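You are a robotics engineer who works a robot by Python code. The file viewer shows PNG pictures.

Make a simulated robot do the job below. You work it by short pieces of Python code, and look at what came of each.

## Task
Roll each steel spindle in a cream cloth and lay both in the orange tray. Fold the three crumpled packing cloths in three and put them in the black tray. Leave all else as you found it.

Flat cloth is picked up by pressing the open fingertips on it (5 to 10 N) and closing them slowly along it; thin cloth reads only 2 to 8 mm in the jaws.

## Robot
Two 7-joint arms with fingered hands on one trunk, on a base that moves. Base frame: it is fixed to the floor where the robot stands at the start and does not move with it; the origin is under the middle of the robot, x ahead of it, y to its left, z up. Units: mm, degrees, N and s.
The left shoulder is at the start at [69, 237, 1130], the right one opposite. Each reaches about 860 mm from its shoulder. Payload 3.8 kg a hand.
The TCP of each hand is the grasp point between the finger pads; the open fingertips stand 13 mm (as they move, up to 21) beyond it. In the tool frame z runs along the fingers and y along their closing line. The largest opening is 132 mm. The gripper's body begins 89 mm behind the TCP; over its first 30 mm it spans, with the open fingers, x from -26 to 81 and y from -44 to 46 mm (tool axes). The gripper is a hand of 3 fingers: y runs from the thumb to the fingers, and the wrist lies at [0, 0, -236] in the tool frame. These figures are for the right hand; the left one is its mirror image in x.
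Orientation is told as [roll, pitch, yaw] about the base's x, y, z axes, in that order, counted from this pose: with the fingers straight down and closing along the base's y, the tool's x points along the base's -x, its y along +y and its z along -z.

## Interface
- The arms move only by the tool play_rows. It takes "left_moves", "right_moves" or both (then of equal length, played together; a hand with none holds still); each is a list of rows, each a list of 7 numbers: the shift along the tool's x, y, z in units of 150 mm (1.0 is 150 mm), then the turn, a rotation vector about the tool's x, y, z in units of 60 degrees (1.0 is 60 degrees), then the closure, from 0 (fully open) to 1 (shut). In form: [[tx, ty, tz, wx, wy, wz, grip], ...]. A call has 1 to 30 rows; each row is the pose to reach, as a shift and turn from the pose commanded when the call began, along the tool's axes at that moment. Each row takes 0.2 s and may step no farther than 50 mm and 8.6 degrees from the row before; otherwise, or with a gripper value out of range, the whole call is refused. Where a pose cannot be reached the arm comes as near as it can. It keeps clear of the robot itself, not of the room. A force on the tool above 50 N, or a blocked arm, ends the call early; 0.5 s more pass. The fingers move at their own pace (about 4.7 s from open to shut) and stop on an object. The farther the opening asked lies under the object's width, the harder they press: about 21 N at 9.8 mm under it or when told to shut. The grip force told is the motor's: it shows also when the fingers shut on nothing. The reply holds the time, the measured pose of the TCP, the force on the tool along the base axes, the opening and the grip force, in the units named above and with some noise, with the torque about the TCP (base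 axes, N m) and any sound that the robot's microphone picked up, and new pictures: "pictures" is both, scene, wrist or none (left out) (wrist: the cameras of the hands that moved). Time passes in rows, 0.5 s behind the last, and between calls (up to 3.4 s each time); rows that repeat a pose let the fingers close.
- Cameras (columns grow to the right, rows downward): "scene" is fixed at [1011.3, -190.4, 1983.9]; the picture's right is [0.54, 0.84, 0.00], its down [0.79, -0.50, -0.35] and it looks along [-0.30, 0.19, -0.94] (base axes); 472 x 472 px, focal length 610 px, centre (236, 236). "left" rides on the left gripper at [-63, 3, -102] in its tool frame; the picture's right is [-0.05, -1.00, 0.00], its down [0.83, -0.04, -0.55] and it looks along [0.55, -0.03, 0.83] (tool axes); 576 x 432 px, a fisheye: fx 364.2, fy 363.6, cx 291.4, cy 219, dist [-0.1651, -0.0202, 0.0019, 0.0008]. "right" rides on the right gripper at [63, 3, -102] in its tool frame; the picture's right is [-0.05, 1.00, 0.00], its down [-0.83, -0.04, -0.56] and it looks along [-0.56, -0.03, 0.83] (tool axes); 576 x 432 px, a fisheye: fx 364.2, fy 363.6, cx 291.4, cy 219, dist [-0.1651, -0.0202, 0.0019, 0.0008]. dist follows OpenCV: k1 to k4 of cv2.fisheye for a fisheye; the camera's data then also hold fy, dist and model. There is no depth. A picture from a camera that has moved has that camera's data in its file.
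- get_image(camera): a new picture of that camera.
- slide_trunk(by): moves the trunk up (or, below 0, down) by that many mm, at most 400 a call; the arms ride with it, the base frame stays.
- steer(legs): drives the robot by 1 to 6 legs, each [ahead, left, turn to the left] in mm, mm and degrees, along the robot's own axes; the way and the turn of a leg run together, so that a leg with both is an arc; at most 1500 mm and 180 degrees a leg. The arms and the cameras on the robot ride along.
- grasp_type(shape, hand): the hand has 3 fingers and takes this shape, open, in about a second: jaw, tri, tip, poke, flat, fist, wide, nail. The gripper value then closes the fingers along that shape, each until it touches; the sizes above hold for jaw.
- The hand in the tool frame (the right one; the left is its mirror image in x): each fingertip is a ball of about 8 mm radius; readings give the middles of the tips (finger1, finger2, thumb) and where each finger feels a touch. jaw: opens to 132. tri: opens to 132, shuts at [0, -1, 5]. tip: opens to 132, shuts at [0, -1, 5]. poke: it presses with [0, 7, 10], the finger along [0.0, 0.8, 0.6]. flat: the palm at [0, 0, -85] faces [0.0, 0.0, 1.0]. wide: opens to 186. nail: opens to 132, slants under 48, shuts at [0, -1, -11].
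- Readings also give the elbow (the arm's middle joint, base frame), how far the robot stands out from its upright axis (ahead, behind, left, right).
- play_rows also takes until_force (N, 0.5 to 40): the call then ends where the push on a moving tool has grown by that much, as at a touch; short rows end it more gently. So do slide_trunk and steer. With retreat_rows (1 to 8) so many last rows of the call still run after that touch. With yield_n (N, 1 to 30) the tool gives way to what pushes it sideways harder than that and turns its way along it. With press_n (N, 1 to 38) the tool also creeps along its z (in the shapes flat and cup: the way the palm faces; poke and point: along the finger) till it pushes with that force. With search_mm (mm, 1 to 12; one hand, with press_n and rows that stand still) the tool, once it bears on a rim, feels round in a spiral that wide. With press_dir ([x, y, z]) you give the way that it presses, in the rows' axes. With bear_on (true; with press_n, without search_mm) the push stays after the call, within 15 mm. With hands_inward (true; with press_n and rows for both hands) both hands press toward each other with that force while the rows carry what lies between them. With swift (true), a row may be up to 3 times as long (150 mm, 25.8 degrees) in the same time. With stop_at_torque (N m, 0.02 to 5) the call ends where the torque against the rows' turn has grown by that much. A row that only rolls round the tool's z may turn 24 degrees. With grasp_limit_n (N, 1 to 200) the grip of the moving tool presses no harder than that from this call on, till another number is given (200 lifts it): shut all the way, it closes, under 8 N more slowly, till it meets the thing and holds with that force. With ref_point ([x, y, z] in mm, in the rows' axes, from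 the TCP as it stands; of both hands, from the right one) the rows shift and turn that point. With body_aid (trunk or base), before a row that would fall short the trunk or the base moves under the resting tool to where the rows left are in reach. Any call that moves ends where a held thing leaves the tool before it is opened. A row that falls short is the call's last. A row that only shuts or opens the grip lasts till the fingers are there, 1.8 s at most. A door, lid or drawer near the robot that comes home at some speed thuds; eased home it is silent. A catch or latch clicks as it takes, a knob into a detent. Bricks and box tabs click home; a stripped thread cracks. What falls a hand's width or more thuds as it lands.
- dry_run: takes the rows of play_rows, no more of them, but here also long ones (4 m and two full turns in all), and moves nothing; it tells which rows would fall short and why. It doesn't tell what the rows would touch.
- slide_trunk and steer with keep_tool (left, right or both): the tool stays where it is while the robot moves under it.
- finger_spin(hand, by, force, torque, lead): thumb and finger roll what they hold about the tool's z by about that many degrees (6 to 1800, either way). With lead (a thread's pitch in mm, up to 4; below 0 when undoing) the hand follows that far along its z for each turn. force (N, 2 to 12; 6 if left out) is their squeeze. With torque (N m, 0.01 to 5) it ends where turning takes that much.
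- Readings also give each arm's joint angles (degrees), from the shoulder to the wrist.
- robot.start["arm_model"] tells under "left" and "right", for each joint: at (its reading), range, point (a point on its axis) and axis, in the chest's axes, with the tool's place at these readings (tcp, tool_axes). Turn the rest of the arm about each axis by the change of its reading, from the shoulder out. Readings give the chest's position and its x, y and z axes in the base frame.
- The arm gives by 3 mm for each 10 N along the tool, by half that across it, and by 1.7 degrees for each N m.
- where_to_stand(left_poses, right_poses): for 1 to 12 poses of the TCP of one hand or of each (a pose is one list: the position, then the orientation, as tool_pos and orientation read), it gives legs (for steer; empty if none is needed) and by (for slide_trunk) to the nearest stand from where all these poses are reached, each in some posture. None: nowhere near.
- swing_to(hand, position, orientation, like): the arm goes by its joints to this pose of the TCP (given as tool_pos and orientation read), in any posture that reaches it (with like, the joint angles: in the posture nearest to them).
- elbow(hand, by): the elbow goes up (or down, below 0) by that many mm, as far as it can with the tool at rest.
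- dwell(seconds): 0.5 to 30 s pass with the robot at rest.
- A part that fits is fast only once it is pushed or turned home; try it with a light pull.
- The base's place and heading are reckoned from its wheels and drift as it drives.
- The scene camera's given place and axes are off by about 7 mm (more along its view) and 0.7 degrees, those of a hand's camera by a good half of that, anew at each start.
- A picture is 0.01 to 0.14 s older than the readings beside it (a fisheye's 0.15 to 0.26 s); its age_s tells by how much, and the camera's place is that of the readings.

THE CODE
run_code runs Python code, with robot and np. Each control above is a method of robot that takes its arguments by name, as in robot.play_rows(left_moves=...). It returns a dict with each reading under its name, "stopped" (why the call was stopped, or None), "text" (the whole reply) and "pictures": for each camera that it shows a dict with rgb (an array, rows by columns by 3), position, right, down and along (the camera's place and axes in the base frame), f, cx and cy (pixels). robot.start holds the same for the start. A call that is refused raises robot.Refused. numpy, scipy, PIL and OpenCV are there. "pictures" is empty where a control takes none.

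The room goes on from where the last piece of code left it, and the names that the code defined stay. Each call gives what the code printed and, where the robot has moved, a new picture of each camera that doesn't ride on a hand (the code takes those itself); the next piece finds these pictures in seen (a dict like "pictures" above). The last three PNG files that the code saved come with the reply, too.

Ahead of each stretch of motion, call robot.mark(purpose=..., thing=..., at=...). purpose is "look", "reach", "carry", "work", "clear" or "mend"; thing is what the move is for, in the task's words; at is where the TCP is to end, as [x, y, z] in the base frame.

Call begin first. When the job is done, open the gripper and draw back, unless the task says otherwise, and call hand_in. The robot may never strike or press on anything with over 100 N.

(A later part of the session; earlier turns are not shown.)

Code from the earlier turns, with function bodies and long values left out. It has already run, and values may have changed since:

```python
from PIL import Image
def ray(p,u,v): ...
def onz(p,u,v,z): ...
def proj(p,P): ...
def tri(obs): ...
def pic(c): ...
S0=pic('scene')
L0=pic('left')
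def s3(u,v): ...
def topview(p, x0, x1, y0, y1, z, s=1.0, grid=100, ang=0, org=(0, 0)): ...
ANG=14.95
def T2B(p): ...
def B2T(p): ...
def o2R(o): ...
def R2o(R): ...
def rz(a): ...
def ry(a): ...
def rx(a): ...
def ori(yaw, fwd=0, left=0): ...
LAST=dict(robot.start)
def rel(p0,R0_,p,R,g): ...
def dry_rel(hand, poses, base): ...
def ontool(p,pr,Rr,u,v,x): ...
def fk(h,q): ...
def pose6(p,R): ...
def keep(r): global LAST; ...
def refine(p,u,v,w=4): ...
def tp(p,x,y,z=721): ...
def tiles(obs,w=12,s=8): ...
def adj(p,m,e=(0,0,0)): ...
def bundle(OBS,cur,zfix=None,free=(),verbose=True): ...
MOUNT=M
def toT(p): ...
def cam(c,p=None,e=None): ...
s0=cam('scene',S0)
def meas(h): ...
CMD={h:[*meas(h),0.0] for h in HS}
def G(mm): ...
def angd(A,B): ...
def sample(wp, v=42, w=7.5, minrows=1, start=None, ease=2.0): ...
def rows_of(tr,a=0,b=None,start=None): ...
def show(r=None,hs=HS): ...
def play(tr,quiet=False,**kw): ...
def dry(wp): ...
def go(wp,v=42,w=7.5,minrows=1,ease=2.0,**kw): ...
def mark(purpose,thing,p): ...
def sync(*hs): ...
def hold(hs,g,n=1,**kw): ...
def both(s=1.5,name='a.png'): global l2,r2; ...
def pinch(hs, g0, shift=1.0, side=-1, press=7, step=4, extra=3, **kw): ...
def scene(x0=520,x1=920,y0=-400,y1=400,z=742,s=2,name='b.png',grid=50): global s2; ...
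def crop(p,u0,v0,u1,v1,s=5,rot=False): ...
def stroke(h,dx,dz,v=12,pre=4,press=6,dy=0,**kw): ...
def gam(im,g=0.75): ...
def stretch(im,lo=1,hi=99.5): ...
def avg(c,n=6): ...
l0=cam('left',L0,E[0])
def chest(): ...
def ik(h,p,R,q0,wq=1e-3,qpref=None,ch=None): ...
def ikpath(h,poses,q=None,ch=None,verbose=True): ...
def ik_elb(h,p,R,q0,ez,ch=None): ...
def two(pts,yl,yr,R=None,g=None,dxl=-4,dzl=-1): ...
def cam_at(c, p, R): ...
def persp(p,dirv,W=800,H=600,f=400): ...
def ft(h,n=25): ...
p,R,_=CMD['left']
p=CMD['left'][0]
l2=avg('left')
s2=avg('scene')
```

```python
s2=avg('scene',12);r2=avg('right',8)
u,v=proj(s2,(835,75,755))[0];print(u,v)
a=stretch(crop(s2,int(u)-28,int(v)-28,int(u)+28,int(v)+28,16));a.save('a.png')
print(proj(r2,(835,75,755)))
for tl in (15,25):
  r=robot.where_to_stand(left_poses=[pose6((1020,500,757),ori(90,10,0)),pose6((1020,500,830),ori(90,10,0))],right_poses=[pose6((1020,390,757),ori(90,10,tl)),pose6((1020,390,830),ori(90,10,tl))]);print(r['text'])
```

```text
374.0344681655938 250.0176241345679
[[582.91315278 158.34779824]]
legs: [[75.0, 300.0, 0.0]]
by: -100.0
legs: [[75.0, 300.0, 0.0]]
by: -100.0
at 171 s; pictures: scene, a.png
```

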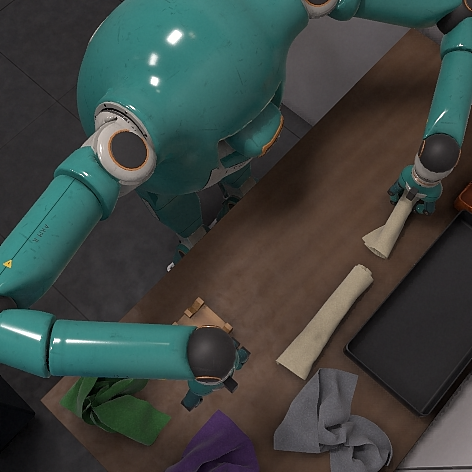

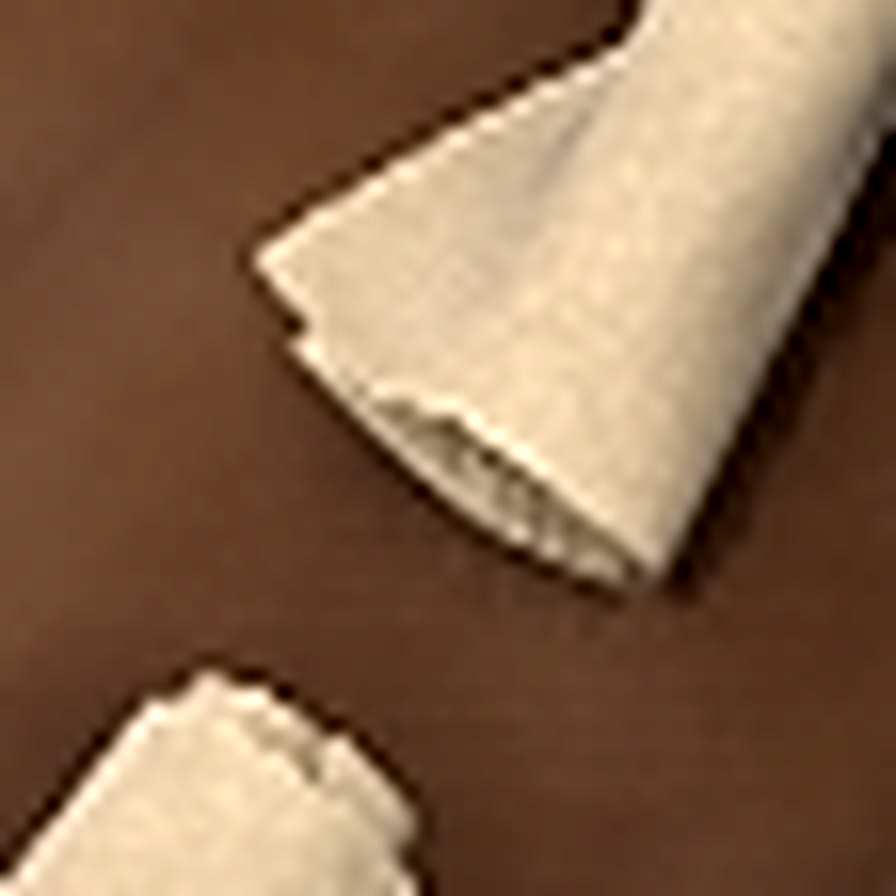

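```python
hold('left',G(52),2,quiet=True)
s2=avg('scene');l2=avg('left')
Image.fromarray(np.vstack([np.array(stretch(topview(p,750,900,20,360,752,s=4,grid=20))) for p in (l2,s2)])).save('b.png')
show(None,['left'])
```

```text
t 172.0 stopped: None
 left: p [814.4 204.8 752.4] cmd err [-0.6 -0.2  0.4] 0.3deg F [-0.7 -0.4  2. ] gap 53.9 grip 0.1 elbow [ 667.  462. 1028.] q [68.4, 62.6, -60.4, 114.7, -109.8, 84.3, 67.7]
 > left_touch: [[-9.7, 35.9, 14.1], -, -]
 > left joints allow a turn about the tool's z of: [240.0, -120.0]
at 172 s; pictures: scene, b.png
```

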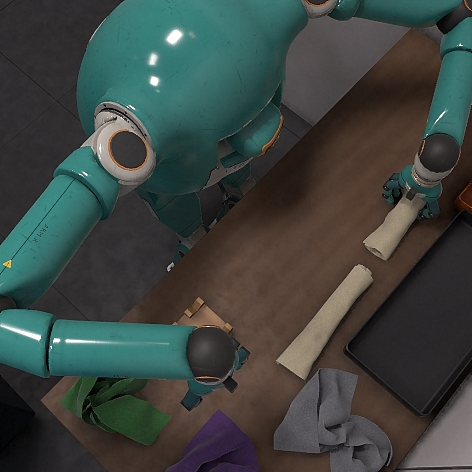

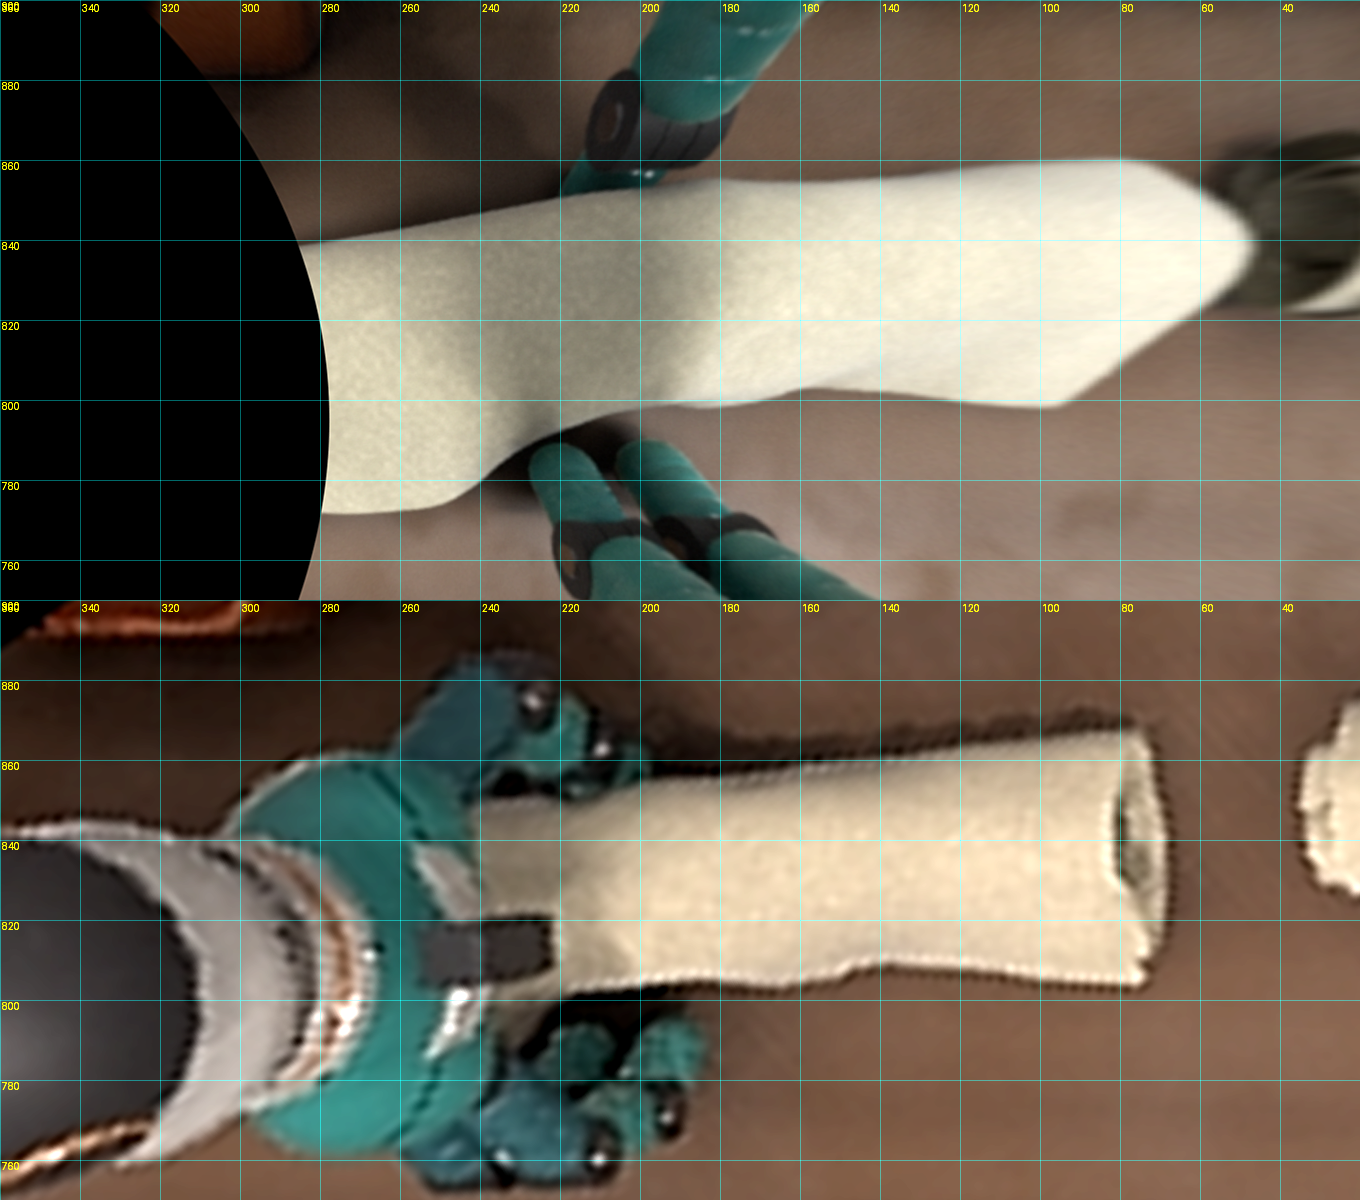

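```python
s2=avg('scene',16)
u,v=proj(s2,(838,78,752))[0]
a=crop(s2,int(u)-20,int(v)-20,int(u)+20,int(v)+20,22);a=stretch(a)
b=Image.fromarray(s2['rgb'][int(v)-20:int(v)+20,int(u)-20:int(u)+20]).resize((880,880),Image.NEAREST)
Image.fromarray(np.hstack([np.array(a),np.array(stretch(b))])).save('a.png')
for y in (90,84,80,76,72): print(y,[s2['rgb'][int(round(q[1])),int(round(q[0]))].tolist() for q in proj(s2,[(x,y,752) for x in (825,832,838,844,851)])])
```

```text
90 [[161, 146, 124], [163, 148, 125], [161, 146, 124], [157, 143, 121], [144, 130, 110]]
84 [[155, 140, 119], [175, 161, 140], [176, 161, 140], [159, 145, 125], [150, 136, 116]]
80 [[142, 128, 108], [63, 52, 36], [76, 65, 52], [47, 36, 22], [95, 82, 66]]
76 [[119, 106, 88], [90, 80, 66], [93, 83, 68], [129, 117, 100], [112, 100, 84]]
72 [[121, 108, 91], [118, 107, 92], [117, 105, 88], [130, 117, 100], [140, 128, 112]]
at 172 s; pictures: a.png
```

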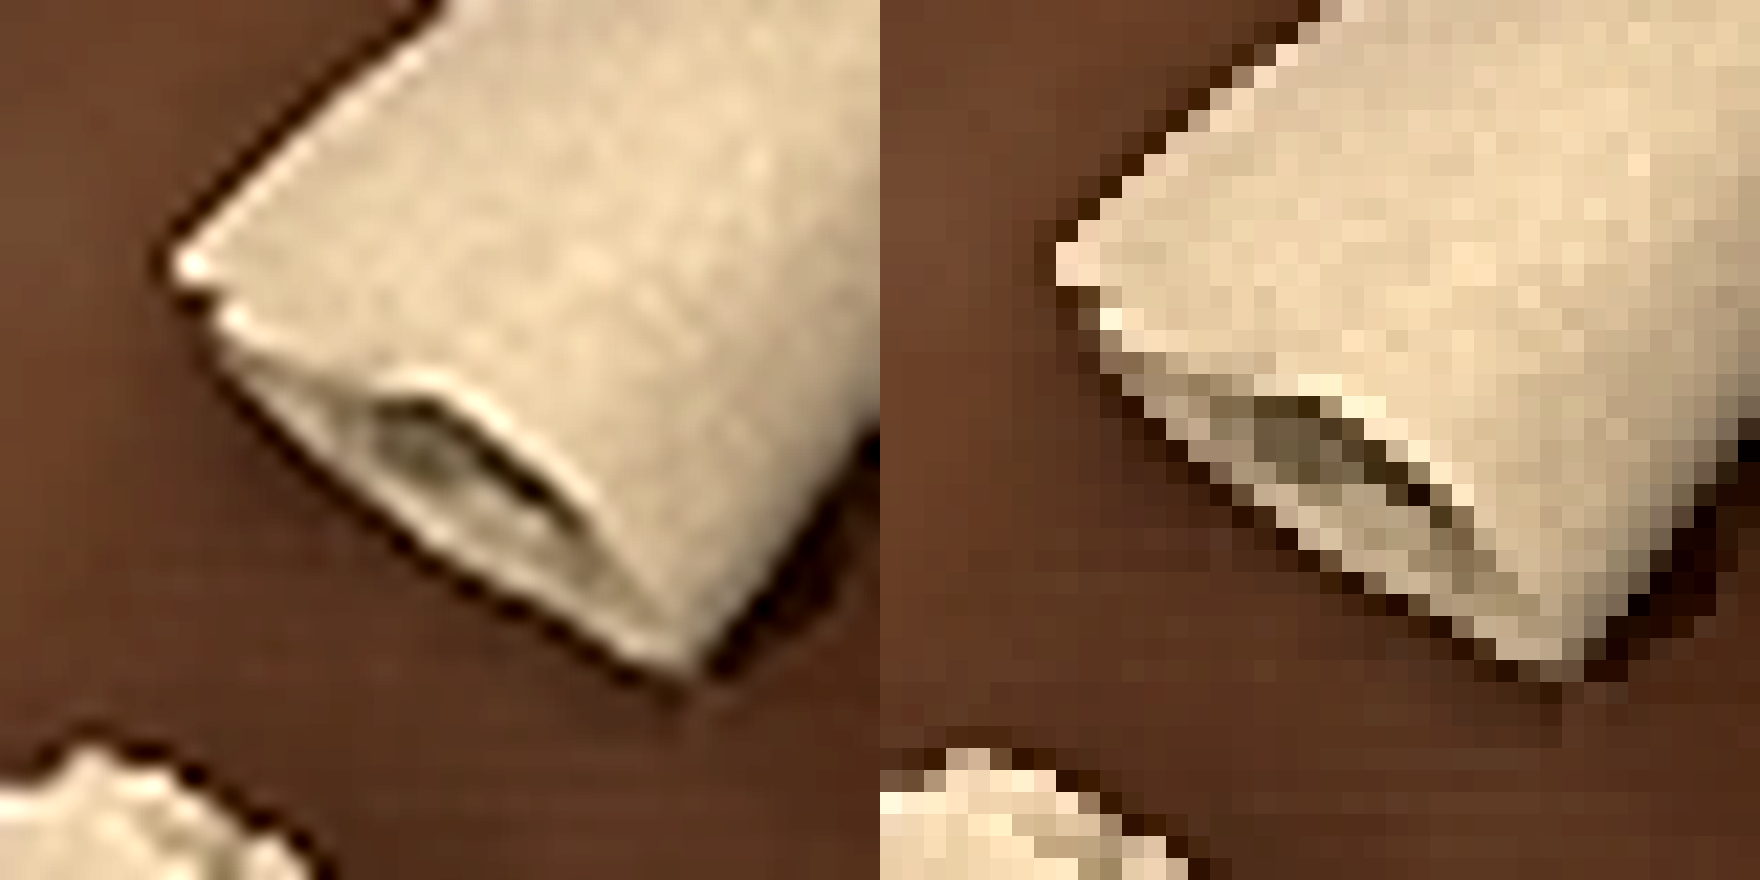

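```python
sync('left')
go({'left':[((818,198,755),ori(95,0),G(58)),((823,183,753),ori(98,0),None)]},v=7,quiet=True)
hold('left',None,2,press_n=3,quiet=True)
sync('left')
p,R,_=CMD['left']
play({'left':[(p,R,G(g)) for g in (52,45,38,31,24,17,10,0,0,0,0)]},press_n=3);sync('left')
p=CMD['left'][0]
go({'left':[(p+[0,0,11],None,None)]},v=4,quiet=True)
for i in range(2):
    r=keep(robot.dwell(seconds=1.0))
    print(meas('left')[0].round(1),B2T(LAST['left_mean force']).round(2),B2T(LAST['left_wrist_torque']).round(3),LAST['left_finger_gap'],LAST['left_fingertips'])
both()
```

```text
t 178.6 stopped: None
 left: p [823.6 182.9 751.6] cmd err [-0.1 -0.2 -0.3] 0.2deg F [2.1 0.4 3.2] gap 28.7 grip 21.2 elbow [ 680.  443. 1018.] q [69.8, 58.4, -60.3, 111.9, -110.3, 86.2, 73.9]
 > left_touch: [[-11.6, 19.1, 11.4], [11.8, 20.3, 12.5], [2.9, -24.2, 14.2]]
 > left joints allow a turn about the tool's z of: [250.0, -110.0]
[824.  183.3 761.1] [ 0.14 -0.13 -7.79] [0.034 0.012 0.   ] 27.3 [[-12.1, 20.1, 5.6], [11.8, 21.2, 5.0], [0.1, -20.0, 3.1]]
[823.9 183.4 761.1] [ 0.15 -0.06 -7.78] [0. 0. 0.] 27.3 [[-12.1, 20.1, 5.6], [11.8, 21.2, 5.0], [0.1, -20.0, 3.1]]
at 182 s; pictures: scene, a.png
```

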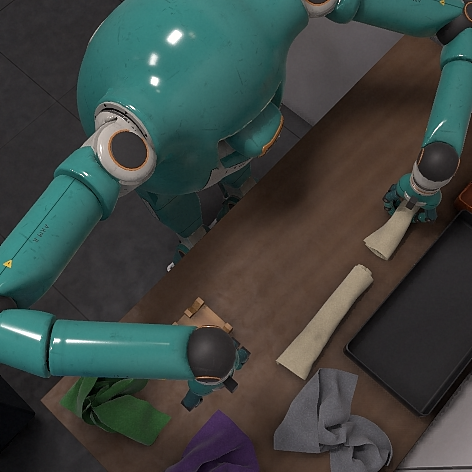

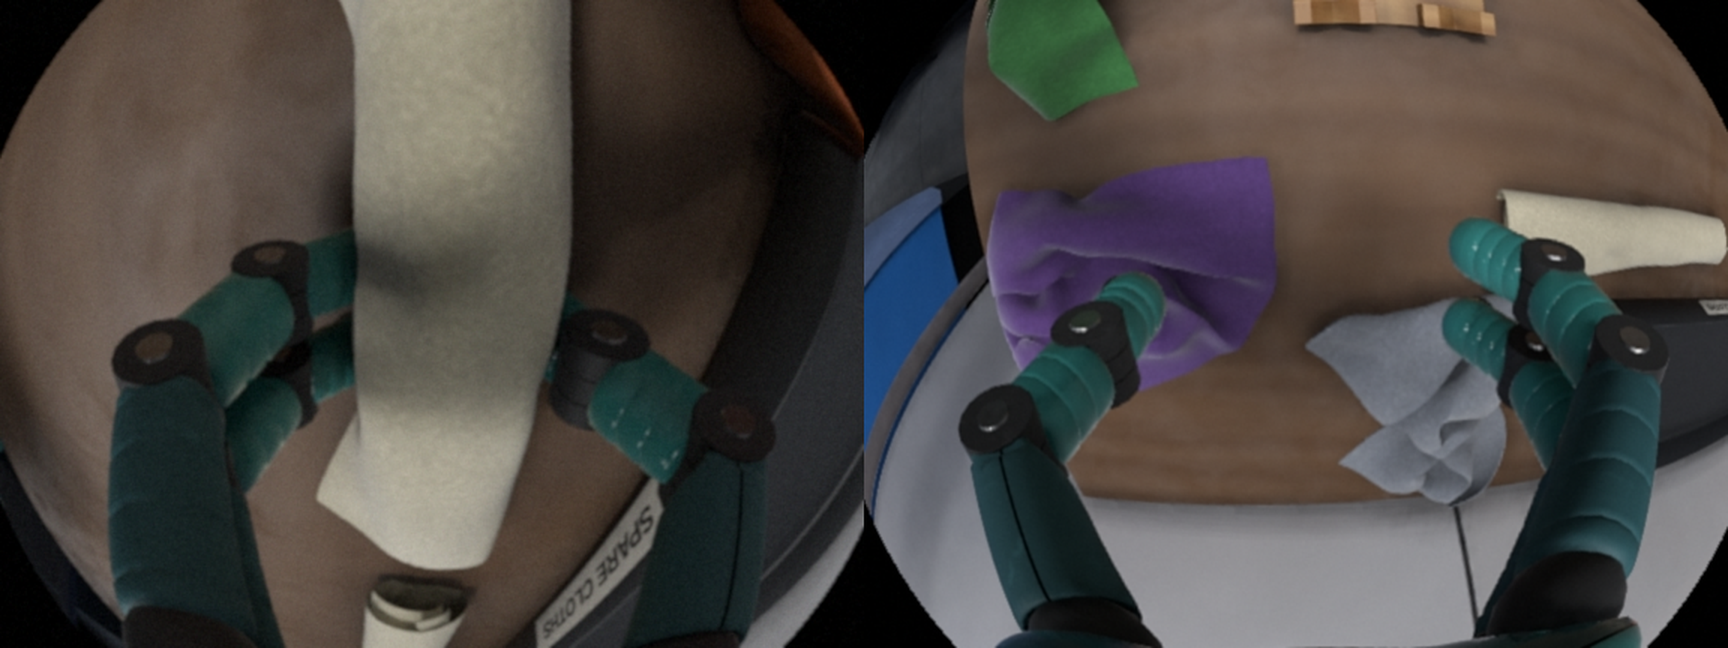

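```python
sync('left')
mark('carry','rolled spindle',(1025,432,756))
go({'left':[((824,183,784),None,None)]},v=6,ease=3,quiet=True)
r=keep(robot.dwell(seconds=0.8))
print(meas('left')[0].round(1),B2T(LAST['left_mean force']).round(2),B2T(LAST['left_wrist_torque']).round(3),LAST['left_finger_gap'],LAST['left_fingertips'])
both()
```

```text
[823.1 183.1 784.5] [-0.07  0.12 -6.81] [ 0.041 -0.001 -0.02 ] 12.6 [[-11.8, 7.2, 2.4], [12.4, 15.8, 4.9], [0.5, -8.4, 1.0]]
at 184 s; pictures: scene, a.png
```

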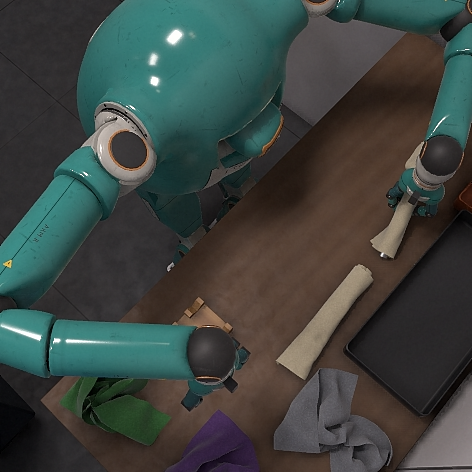

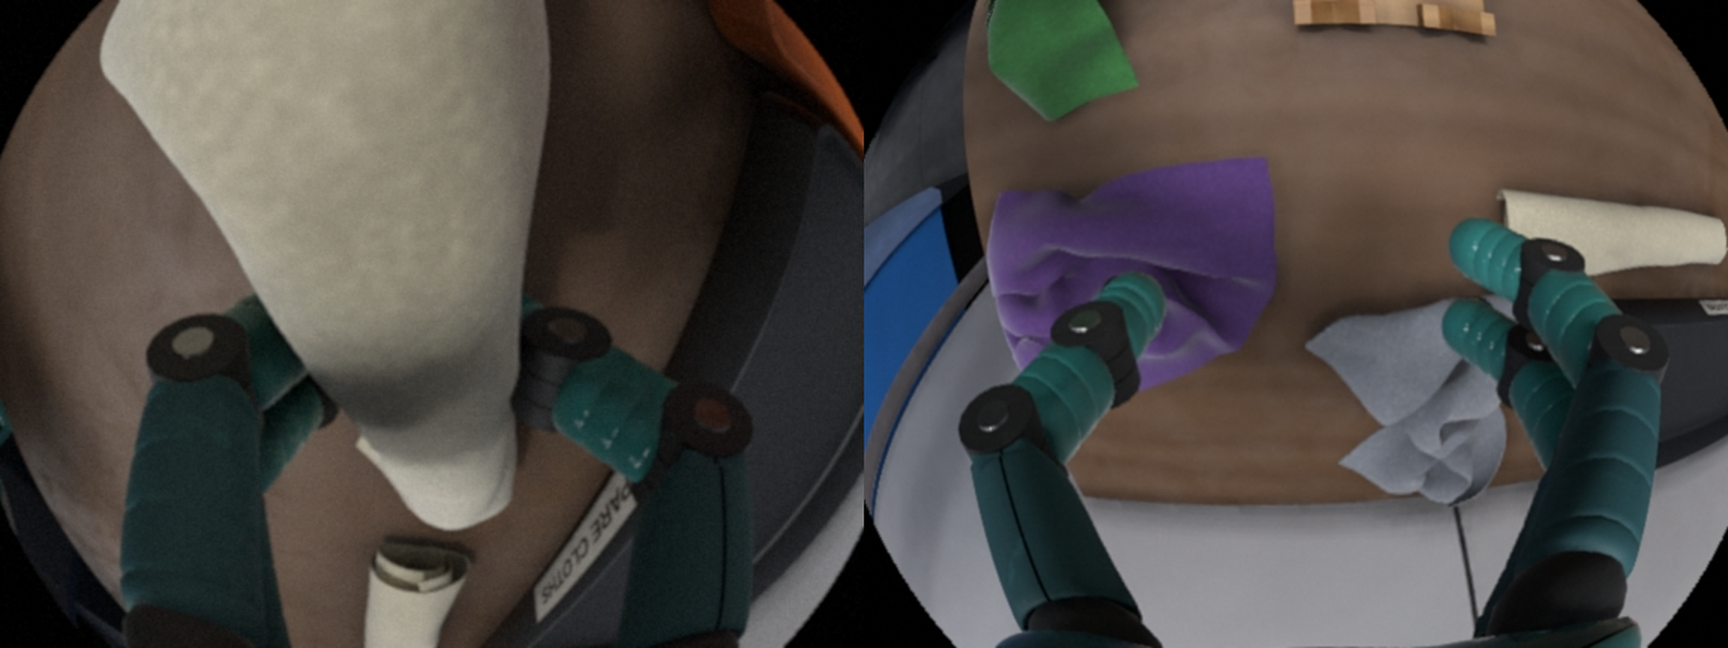

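```python
sync('left')
mark('mend','rolled spindle',(800,190,753))
go({'left':[((812,186,767),ori(95,0),None),((800,190,753),ori(92,0),None)]},v=6)
hold('left',G(58),2,quiet=True)
s2=avg('scene',10);l2=avg('left')
Image.fromarray(np.vstack([np.array(stretch(topview(p,740,900,20,360,752,s=4,grid=20))) for p in (l2,s2)])).save('b.png')
gam(Image.fromarray(np.hstack([np.array(crop(s0,0,0,220,250,4)),np.array(crop(l0,270,120,490,370,4))])),0.6).save('c.png')
```

```text
t 186.3 stopped: None
 left: p [800.6 189.4 752.3] cmd err [ 0.6 -0.6 -0.7] 0.5deg F [ 0.9  0.1 -6.5] gap 8.0 grip 9.6 elbow [ 669.  457. 1021.] q [67.8, 61.2, -60.4, 117.9, -111.7, 85.6, 71.6]
 > left joints allow a turn about the tool's z of: [250.0, -120.0]
at 188 s; pictures: scene, b.png, c.png
```

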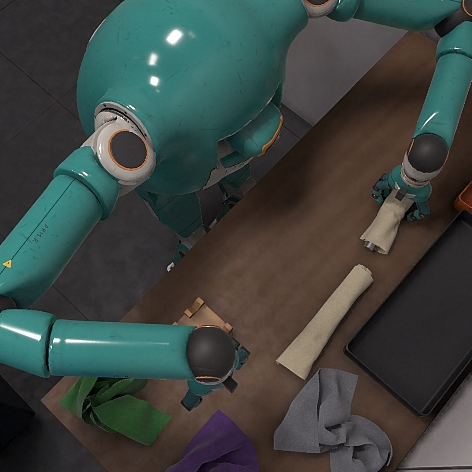

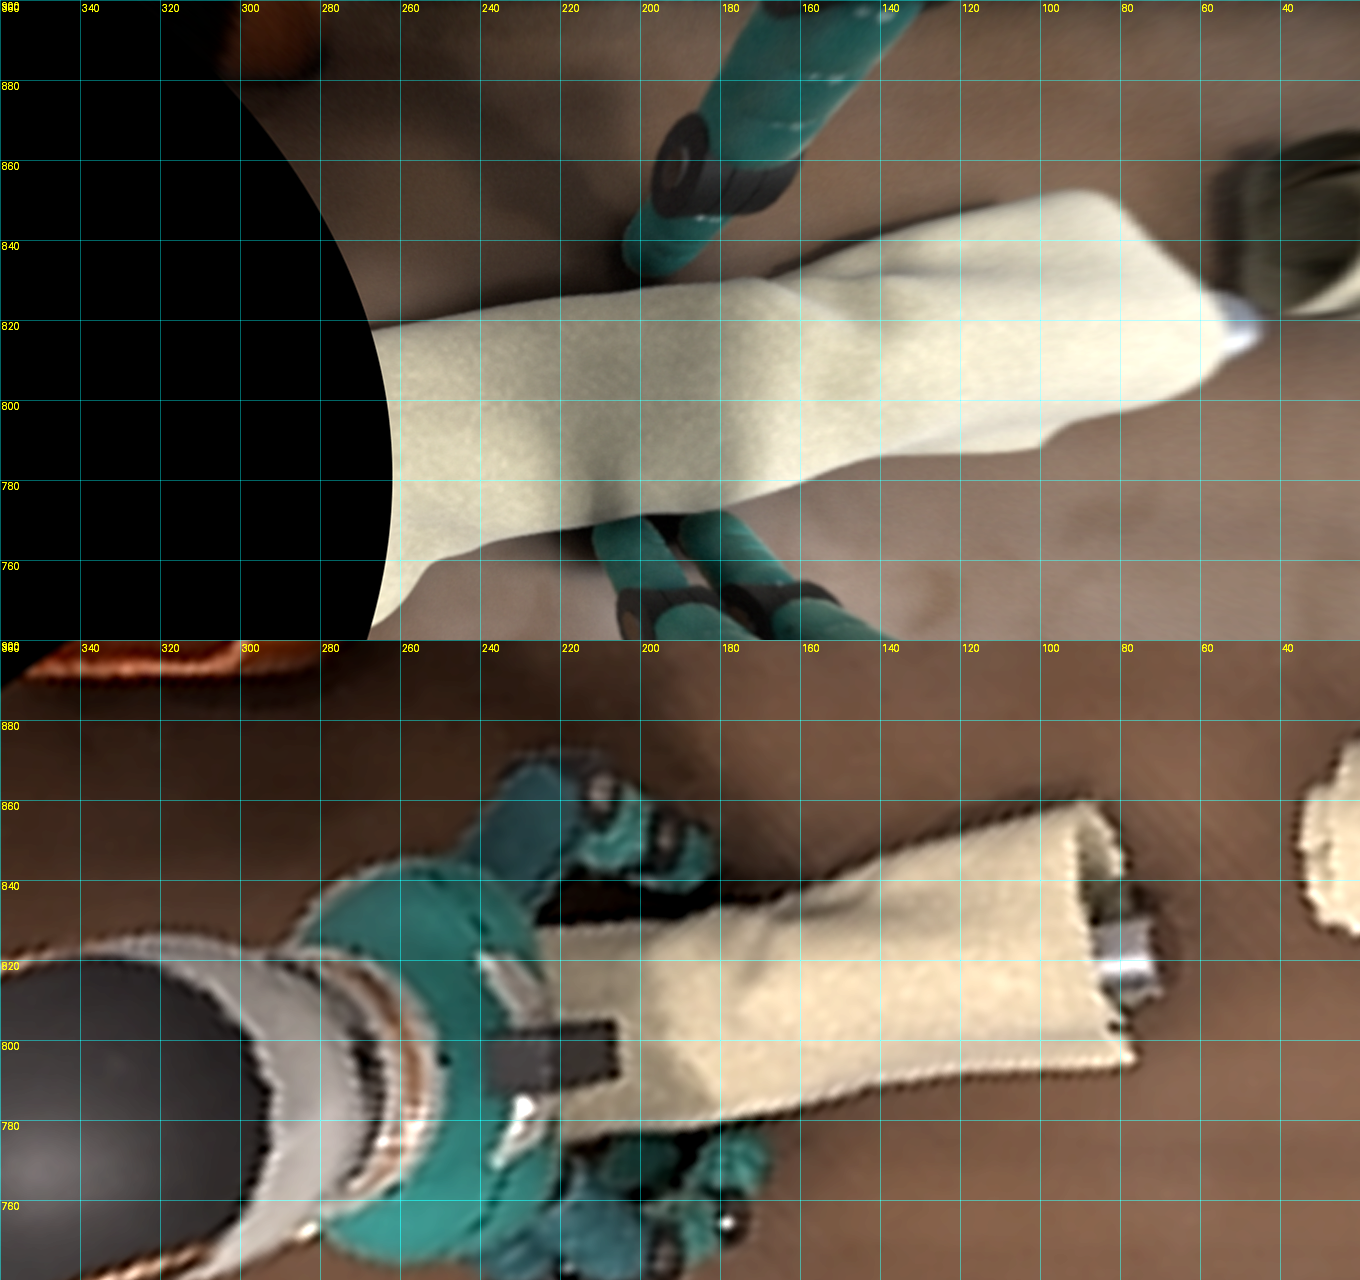

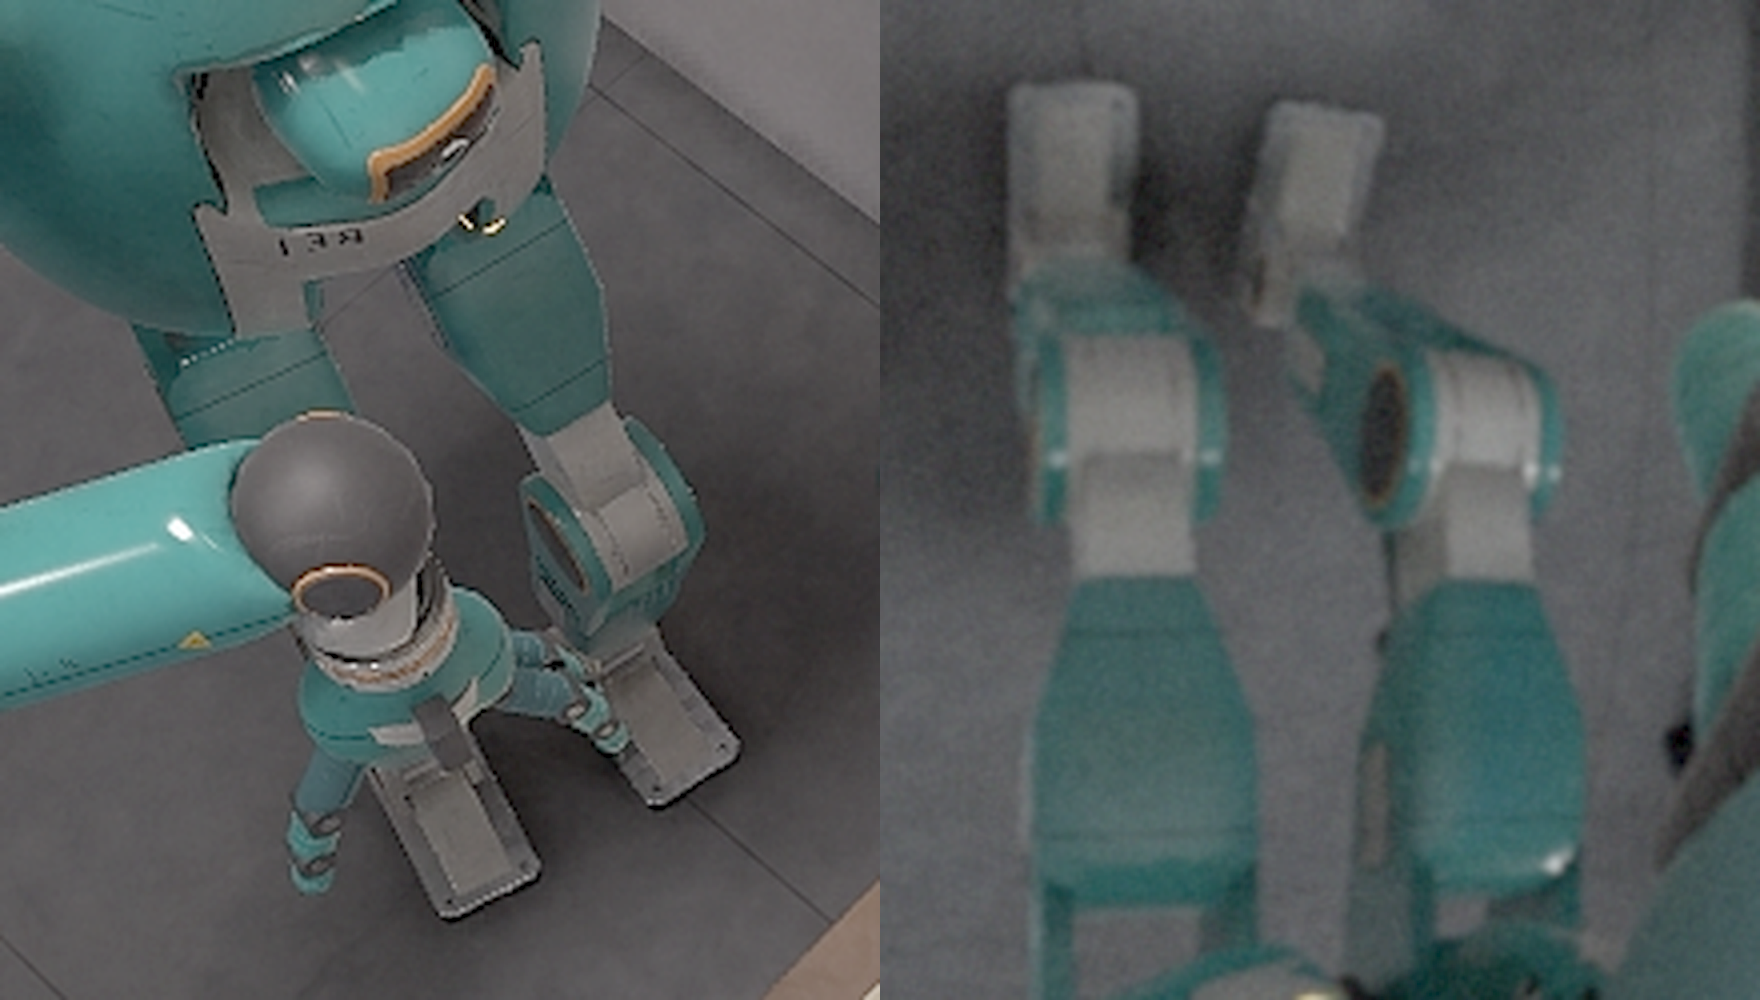

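```python
s0b=adj(S0,MOUNT['scene']);l0b=adj(L0,MOUNT['left'])
def Lc(u,v): return ((u-880)/4+270,v/4+120)
for n,a,b in [('knee',(628,505),Lc(1130,452)),('thigh low',(550,385),Lc(1135,632)),('thigh high',(490,255),Lc(1140,835)),('hook',(485,228),(378,371))]:
    print(n,tri([(s0b,a[0]/4,a[1]/4),(l0b,*b)]))
def chest_at(bx,by,hd):
    # chest pose in the table frame for another stand
    C,cp=chest();b=B2T([*LAST['robot x, y, heading'][:2],0]);h0=LAST['robot x, y, heading'][2]-ANG
    D=rz(hd-h0);return D@C,D@(cp-b)+[bx,by,0]
print(B2T([*LAST['robot x, y, heading'][:2],0]),chest()[1])
def solve_seq(h,poses,ch,q=None):
    q=np.array(LAST[h+'_joint angles'] if q is None else q);out=[]
    for p,R in poses:
        for k in range(3): q,e,err=ik(h,p,R,q,.02,ch=ch)
        out.append((q.round(0).tolist(),e.round(0).tolist(),round(err,1)))
    return out
qR=[90,20,-70,90,65,-90,-95]
for st in [(470,30,25),(450,50,25),(460,40,20),(440,40,30)]:
    ch=chest_at(*st);print('stand',st)
    for nm,L,Rr_ in [('pickB',(800,260),(810,160)),('far',(1020,490),(1020,395)),('near',(955,490),(955,395)),('pickA',(846,-55),(850,-155))]:
        for z in (755,835):
            a=solve_seq('left',[((*L,z),ori(90,10,0))],ch)[0];b=solve_seq('right',[((*Rr_,z),ori(90,10,22))],ch,qR)[0]
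            print('  ',nm,z,'L',a,'R',b)
```

```text
knee (array([ 99.5, 100.1, 476. ]), [4.4, 4.4])
thigh low (array([ 17.6,  92. , 524.5]), [1.4, 1.4])
thigh high (array([-28.3,  89.9, 623.1]), [2.3, 2.3])
hook (array([ 93.6,  58.4, 806.6]), [1.7, 1.7])
[392.61187833  -4.95206976   0.        ] [ 415.08677344   -4.12195542 1122.9       ]
stand (470, 30, 25)
   pickB 755 L ([75.0, 46.0, -69.0, 121.0, -124.0, 87.0, 64.0], [603.0, 515.0, 995.0], np.float64(0.0)) R ([61.0, 41.0, -64.0, 131.0, 35.0, -87.0, -62.0], [885.0, -199.0, 928.0], np.float64(0.0))
   pickB 835 L ([82.0, 48.0, -62.0, 126.0, -113.0, 93.0, 67.0], [619.0, 522.0, 1038.0], np.float64(0.0)) R ([69.0, 42.0, -56.0, 137.0, 47.0, -96.0, -57.0], [911.0, -176.0, 965.0], np.float64(0.0))
   far 755 L ([89.0, 32.0, -59.0, 38.0, -107.0, 72.0, -2.0], [687.0, 452.0, 1038.0], np.float64(0.0)) R ([92.0, 10.0, -63.0, 41.0, 63.0, -59.0, -103.0], [870.0, 34.0, 1021.0], np.float64(0.0))
   far 835 L ([93.0, 38.0, -58.0, 47.0, -105.0, 80.0, 2.0], [680.0, 474.0, 1074.0], np.float64(0.0)) R ([97.0, 15.0, -60.0, 51.0, 64.0, -68.0, -99.0], [891.0, 22.0, 1055.0], np.float64(0.0))
   near 755 L ([81.0, 47.0, -60.0, 68.0, -107.0, 73.0, 12.0], [619.0, 519.0, 1030.0], np.float64(0.0)) R ([89.0, 13.0, -65.0, 60.0, 55.0, -64.0, -87.0], [877.0, 13.0, 1003.0], np.float64(0.0))
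   near 835 L ([86.0, 51.0, -57.0, 73.0, -104.0, 82.0, 14.0], [618.0, 531.0, 1066.0], np.float64(0.0)) R ([94.0, 17.0, -61.0, 67.0, 58.0, -73.0, -85.0], [894.0, 10.0, 1039.0], np.float64(0.0))
   pickA 755 L ([90.0, -8.0, -76.0, 79.0, -127.0, 90.0, 79.0], [721.0, 232.0, 990.0], np.float64(0.0)) R ([65.0, 112.0, -102.0, 144.0, 22.0, -23.0, -65.0], [787.0, -429.0, 1203.0], np.float64(0.0))
   pickA 835 L ([99.0, -6.0, -70.0, 84.0, -119.0, 96.0, 82.0], [740.0, 235.0, 1037.0], np.float64(0.0)) R ([-6.0, 147.0, -34.0, 144.0, 94.0, 16.0, -116.0], [809.0, -290.0, 1342.0], np.float64(15.7))
stand (450, 50, 25)
   pickB 755 L ([77.0, 41.0, -69.0, 117.0, -124.0, 87.0, 64.0], [605.0, 516.0, 993.0], np.float64(0.0)) R ([59.0, 46.0, -61.0, 132.0, 37.0, -83.0, -64.0], [867.0, -208.0, 940.0], np.float64(0.0))
   pickB 835 L ([84.0, 44.0, -63.0, 122.0, -113.0, 94.0, 67.0], [621.0, 523.0, 1036.0], np.float64(0.0)) R ([67.0, 47.0, -54.0, 138.0, 49.0, -93.0, -61.0], [893.0, -189.0, 976.0], np.float64(0.0))
   far 755 L ([92.0, 25.0, -59.0, 27.0, -107.0, 71.0, -5.0], [690.0, 435.0, 1044.0], np.float64(0.0)) R ([91.0, 13.0, -63.0, 44.0, 64.0, -59.0, -105.0], [862.0, 37.0, 1019.0], np.float64(0.0))
   far 835 L ([96.0, 33.0, -58.0, 40.0, -106.0, 80.0, 1.0], [681.0, 466.0, 1078.0], np.float64(0.0)) R ([96.0, 18.0, -60.0, 53.0, 65.0, -68.0, -101.0], [881.0, 25.0, 1053.0], np.float64(0.0))
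   near 755 L ([83.0, 43.0, -61.0, 64.0, -108.0, 74.0, 12.0], [620.0, 522.0, 1030.0], np.float64(0.0)) R ([87.0, 17.0, -64.0, 63.0, 56.0, -64.0, -89.0], [868.0, 14.0, 1001.0], np.float64(0.0))
   near 835 L ([88.0, 47.0, -58.0, 70.0, -105.0, 82.0, 14.0], [618.0, 535.0, 1066.0], np.float64(0.0)) R ([93.0, 20.0, -60.0, 70.0, 59.0, -73.0, -87.0], [885.0, 11.0, 1037.0], np.float64(0.0))
   pickA 755 L ([93.0, -13.0, -75.0, 69.0, -126.0, 88.0, 75.0], [701.0, 225.0, 1000.0], np.float64(0.0)) R ([66.0, 114.0, -103.0, 140.0, 33.0, -17.0, -77.0], [758.0, -412.0, 1212.0], np.float64(0.0))
   pickA 835 L ([101.0, -10.0, -69.0, 75.0, -119.0, 94.0, 78.0], [719.0, 230.0, 1046.0], np.float64(0.0)) R ([-11.0, 47.0, 36.0, 144.0, 73.0, -92.0, -130.0], [599.0, -421.0, 935.0], np.float64(0.0))
stand (460, 40, 20)
   pickB 755 L ([73.0, 49.0, -67.0, 123.0, -125.0, 87.0, 68.0], [620.0, 525.0, 996.0], np.float64(0.0)) R ([63.0, 40.0, -64.0, 128.0, 37.0, -84.0, -66.0], [860.0, -209.0, 933.0], np.float64(0.0))
   pickB 835 L ([80.0, 52.0, -61.0, 128.0, -113.0, 94.0, 70.0], [636.0, 531.0, 1039.0], np.float64(0.0)) R ([71.0, 40.0, -57.0, 134.0, 49.0, -93.0, -62.0], [886.0, -190.0, 970.0], np.float64(0.0))
   far 755 L ([85.0, 40.0, -59.0, 48.0, -106.0, 72.0, 4.0], [684.0, 482.0, 1035.0], np.float64(0.0)) R ([97.0, -1.0, -62.0, 24.0, 69.0, -55.0, -116.0], [822.0, 62.0, 1036.0], np.float64(0.0))
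   far 835 L ([90.0, 45.0, -57.0, 55.0, -105.0, 81.0, 7.0], [680.0, 499.0, 1071.0], np.float64(0.0)) R ([101.0, 7.0, -60.0, 40.0, 67.0, -65.0, -107.0], [854.0, 36.0, 1064.0], np.float64(0.0))
   near 755 L ([77.0, 53.0, -59.0, 73.0, -107.0, 73.0, 16.0], [622.0, 539.0, 1033.0], np.float64(0.0)) R ([91.0, 7.0, -66.0, 53.0, 58.0, -62.0, -94.0], [847.0, 19.0, 1010.0], np.float64(0.0))
   near 835 L ([82.0, 57.0, -55.0, 79.0, -104.0, 81.0, 17.0], [621.0, 550.0, 1068.0], np.float64(0.0)) R ([97.0, 11.0, -62.0, 60.0, 60.0, -71.0, -91.0], [865.0, 13.0, 1045.0], np.float64(0.0))
   pickA 755 L ([90.0, -6.0, -75.0, 79.0, -127.0, 90.0, 81.0], [732.0, 235.0, 990.0], np.float64(0.0)) R ([62.0, 108.0, -90.0, 140.0, 41.0, -24.0, -83.0], [753.0, -440.0, 1188.0], np.float64(0.0))
   pickA 835 L ([99.0, -3.0, -69.0, 84.0, -119.0, 97.0, 84.0], [750.0, 237.0, 1038.0], np.float64(0.0)) R ([-8.0, 60.0, 25.0, 144.0, 73.0, -82.0, -122.0], [622.0, -464.0, 977.0], np.float64(0.0))
stand (440, 40, 30)
   pickB 755 L ([80.0, 37.0, -70.0, 110.0, -122.0, 86.0, 59.0], [579.0, 499.0, 996.0], np.float64(0.0)) R ([57.0, 50.0, -59.0, 133.0, 36.0, -83.0, -62.0], [877.0, -205.0, 945.0], np.float64(0.0))
   pickB 835 L ([87.0, 39.0, -64.0, 115.0, -113.0, 92.0, 61.0], [593.0, 507.0, 1038.0], np.float64(0.0)) R ([65.0, 52.0, -52.0, 140.0, 49.0, -92.0, -59.0], [901.0, -186.0, 981.0], np.float64(0.0))
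   far 755 L ([99.0, 15.0, -83.0, 11.0, -82.0, 62.0, -14.0], [679.0, 384.0, 1055.0], np.float64(16.7)) R ([89.0, 20.0, -62.0, 48.0, 63.0, -60.0, -102.0], [873.0, 32.0, 1017.0], np.float64(0.0))
   far 835 L ([106.0, 17.0, -75.0, 11.0, -88.0, 72.0, -14.0], [685.0, 386.0, 1098.0], np.float64(8.3)) R ([94.0, 24.0, -59.0, 56.0, 65.0, -68.0, -99.0], [891.0, 22.0, 1051.0], np.float64(0.0))
   near 755 L ([88.0, 32.0, -61.0, 48.0, -108.0, 73.0, 3.0], [619.0, 477.0, 1033.0], np.float64(0.0)) R ([86.0, 22.0, -63.0, 65.0, 55.0, -65.0, -87.0], [877.0, 13.0, 1000.0], np.float64(0.0))
   near 835 L ([93.0, 37.0, -59.0, 55.0, -106.0, 81.0, 7.0], [615.0, 495.0, 1070.0], np.float64(0.0)) R ([91.0, 26.0, -59.0, 72.0, 59.0, -73.0, -86.0], [893.0, 10.0, 1036.0], np.float64(0.0))
   pickA 755 L ([94.0, -17.0, -75.0, 64.0, -125.0, 85.0, 69.0], [673.0, 213.0, 1006.0], np.float64(0.0)) R ([76.0, 118.0, -117.0, 140.0, 23.0, -16.0, -68.0], [767.0, -402.0, 1220.0], np.float64(0.0))
   pickA 835 L ([103.0, -14.0, -69.0, 70.0, -118.0, 92.0, 72.0], [690.0, 220.0, 1051.0], np.float64(0.0)) R ([-2.0, 147.0, -46.0, 144.0, 95.0, 20.0, -119.0], [794.0, -259.0, 1347.0], np.float64(4.6))
at 188 s; pictures: none, as the robot has not moved
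```

```python
sync()
mark('reach','rolled spindle',(848,-58,753))
wp={'left':[((800,190,800),ori(91),None),((825,90,825),ori(91),G(56)),((847,-50,812),ori(92),None),((848,-58,792),None,None)],
    'right':[((800,-335,925),ori(20),G(64)),((835,-235,865),ori(70,0,10),None),((859,-168,815),ori(92,0,15),None),((859,-163,792),None,None)]}
dry(wp)
go(wp,v=[22,38,38,15])
both()
Image.fromarray(np.vstack([np.array(topview(p,780,930,-280,80,756,s=4,grid=20)) for p in (l2,r2)])).save('b.png')
```

```text
DRY: ['every row is in reach']
t 191.6 stopped: None
 left: p [849.1 -58.1 790.7] cmd err [ 1.1 -0.1 -1.3] 0.3deg F [ 0.1 -0.   0.1] gap 55.6 grip 0.1 elbow [ 764.  228. 1019.] q [89.5, 21.0, -65.6, 84.7, -110.6, 93.7, 80.8]
 right: p [ 858.9 -163.4  791.6] cmd err [-0.1 -0.4 -0.4] 0.3deg F [-0.3 -0.5  0. ] gap 64.4 grip 0.1 elbow [ 688. -464. 1068.] q [77.4, 65.4, -65.0, 107.9, 85.8, -69.3, -123.7]
 > left joints allow a turn about the tool's z of: [250.0, -100.0]
 > right joints allow a turn about the tool's z of: [300.0, -40.0]
at 192 s; pictures: scene, a.png, b.png
```

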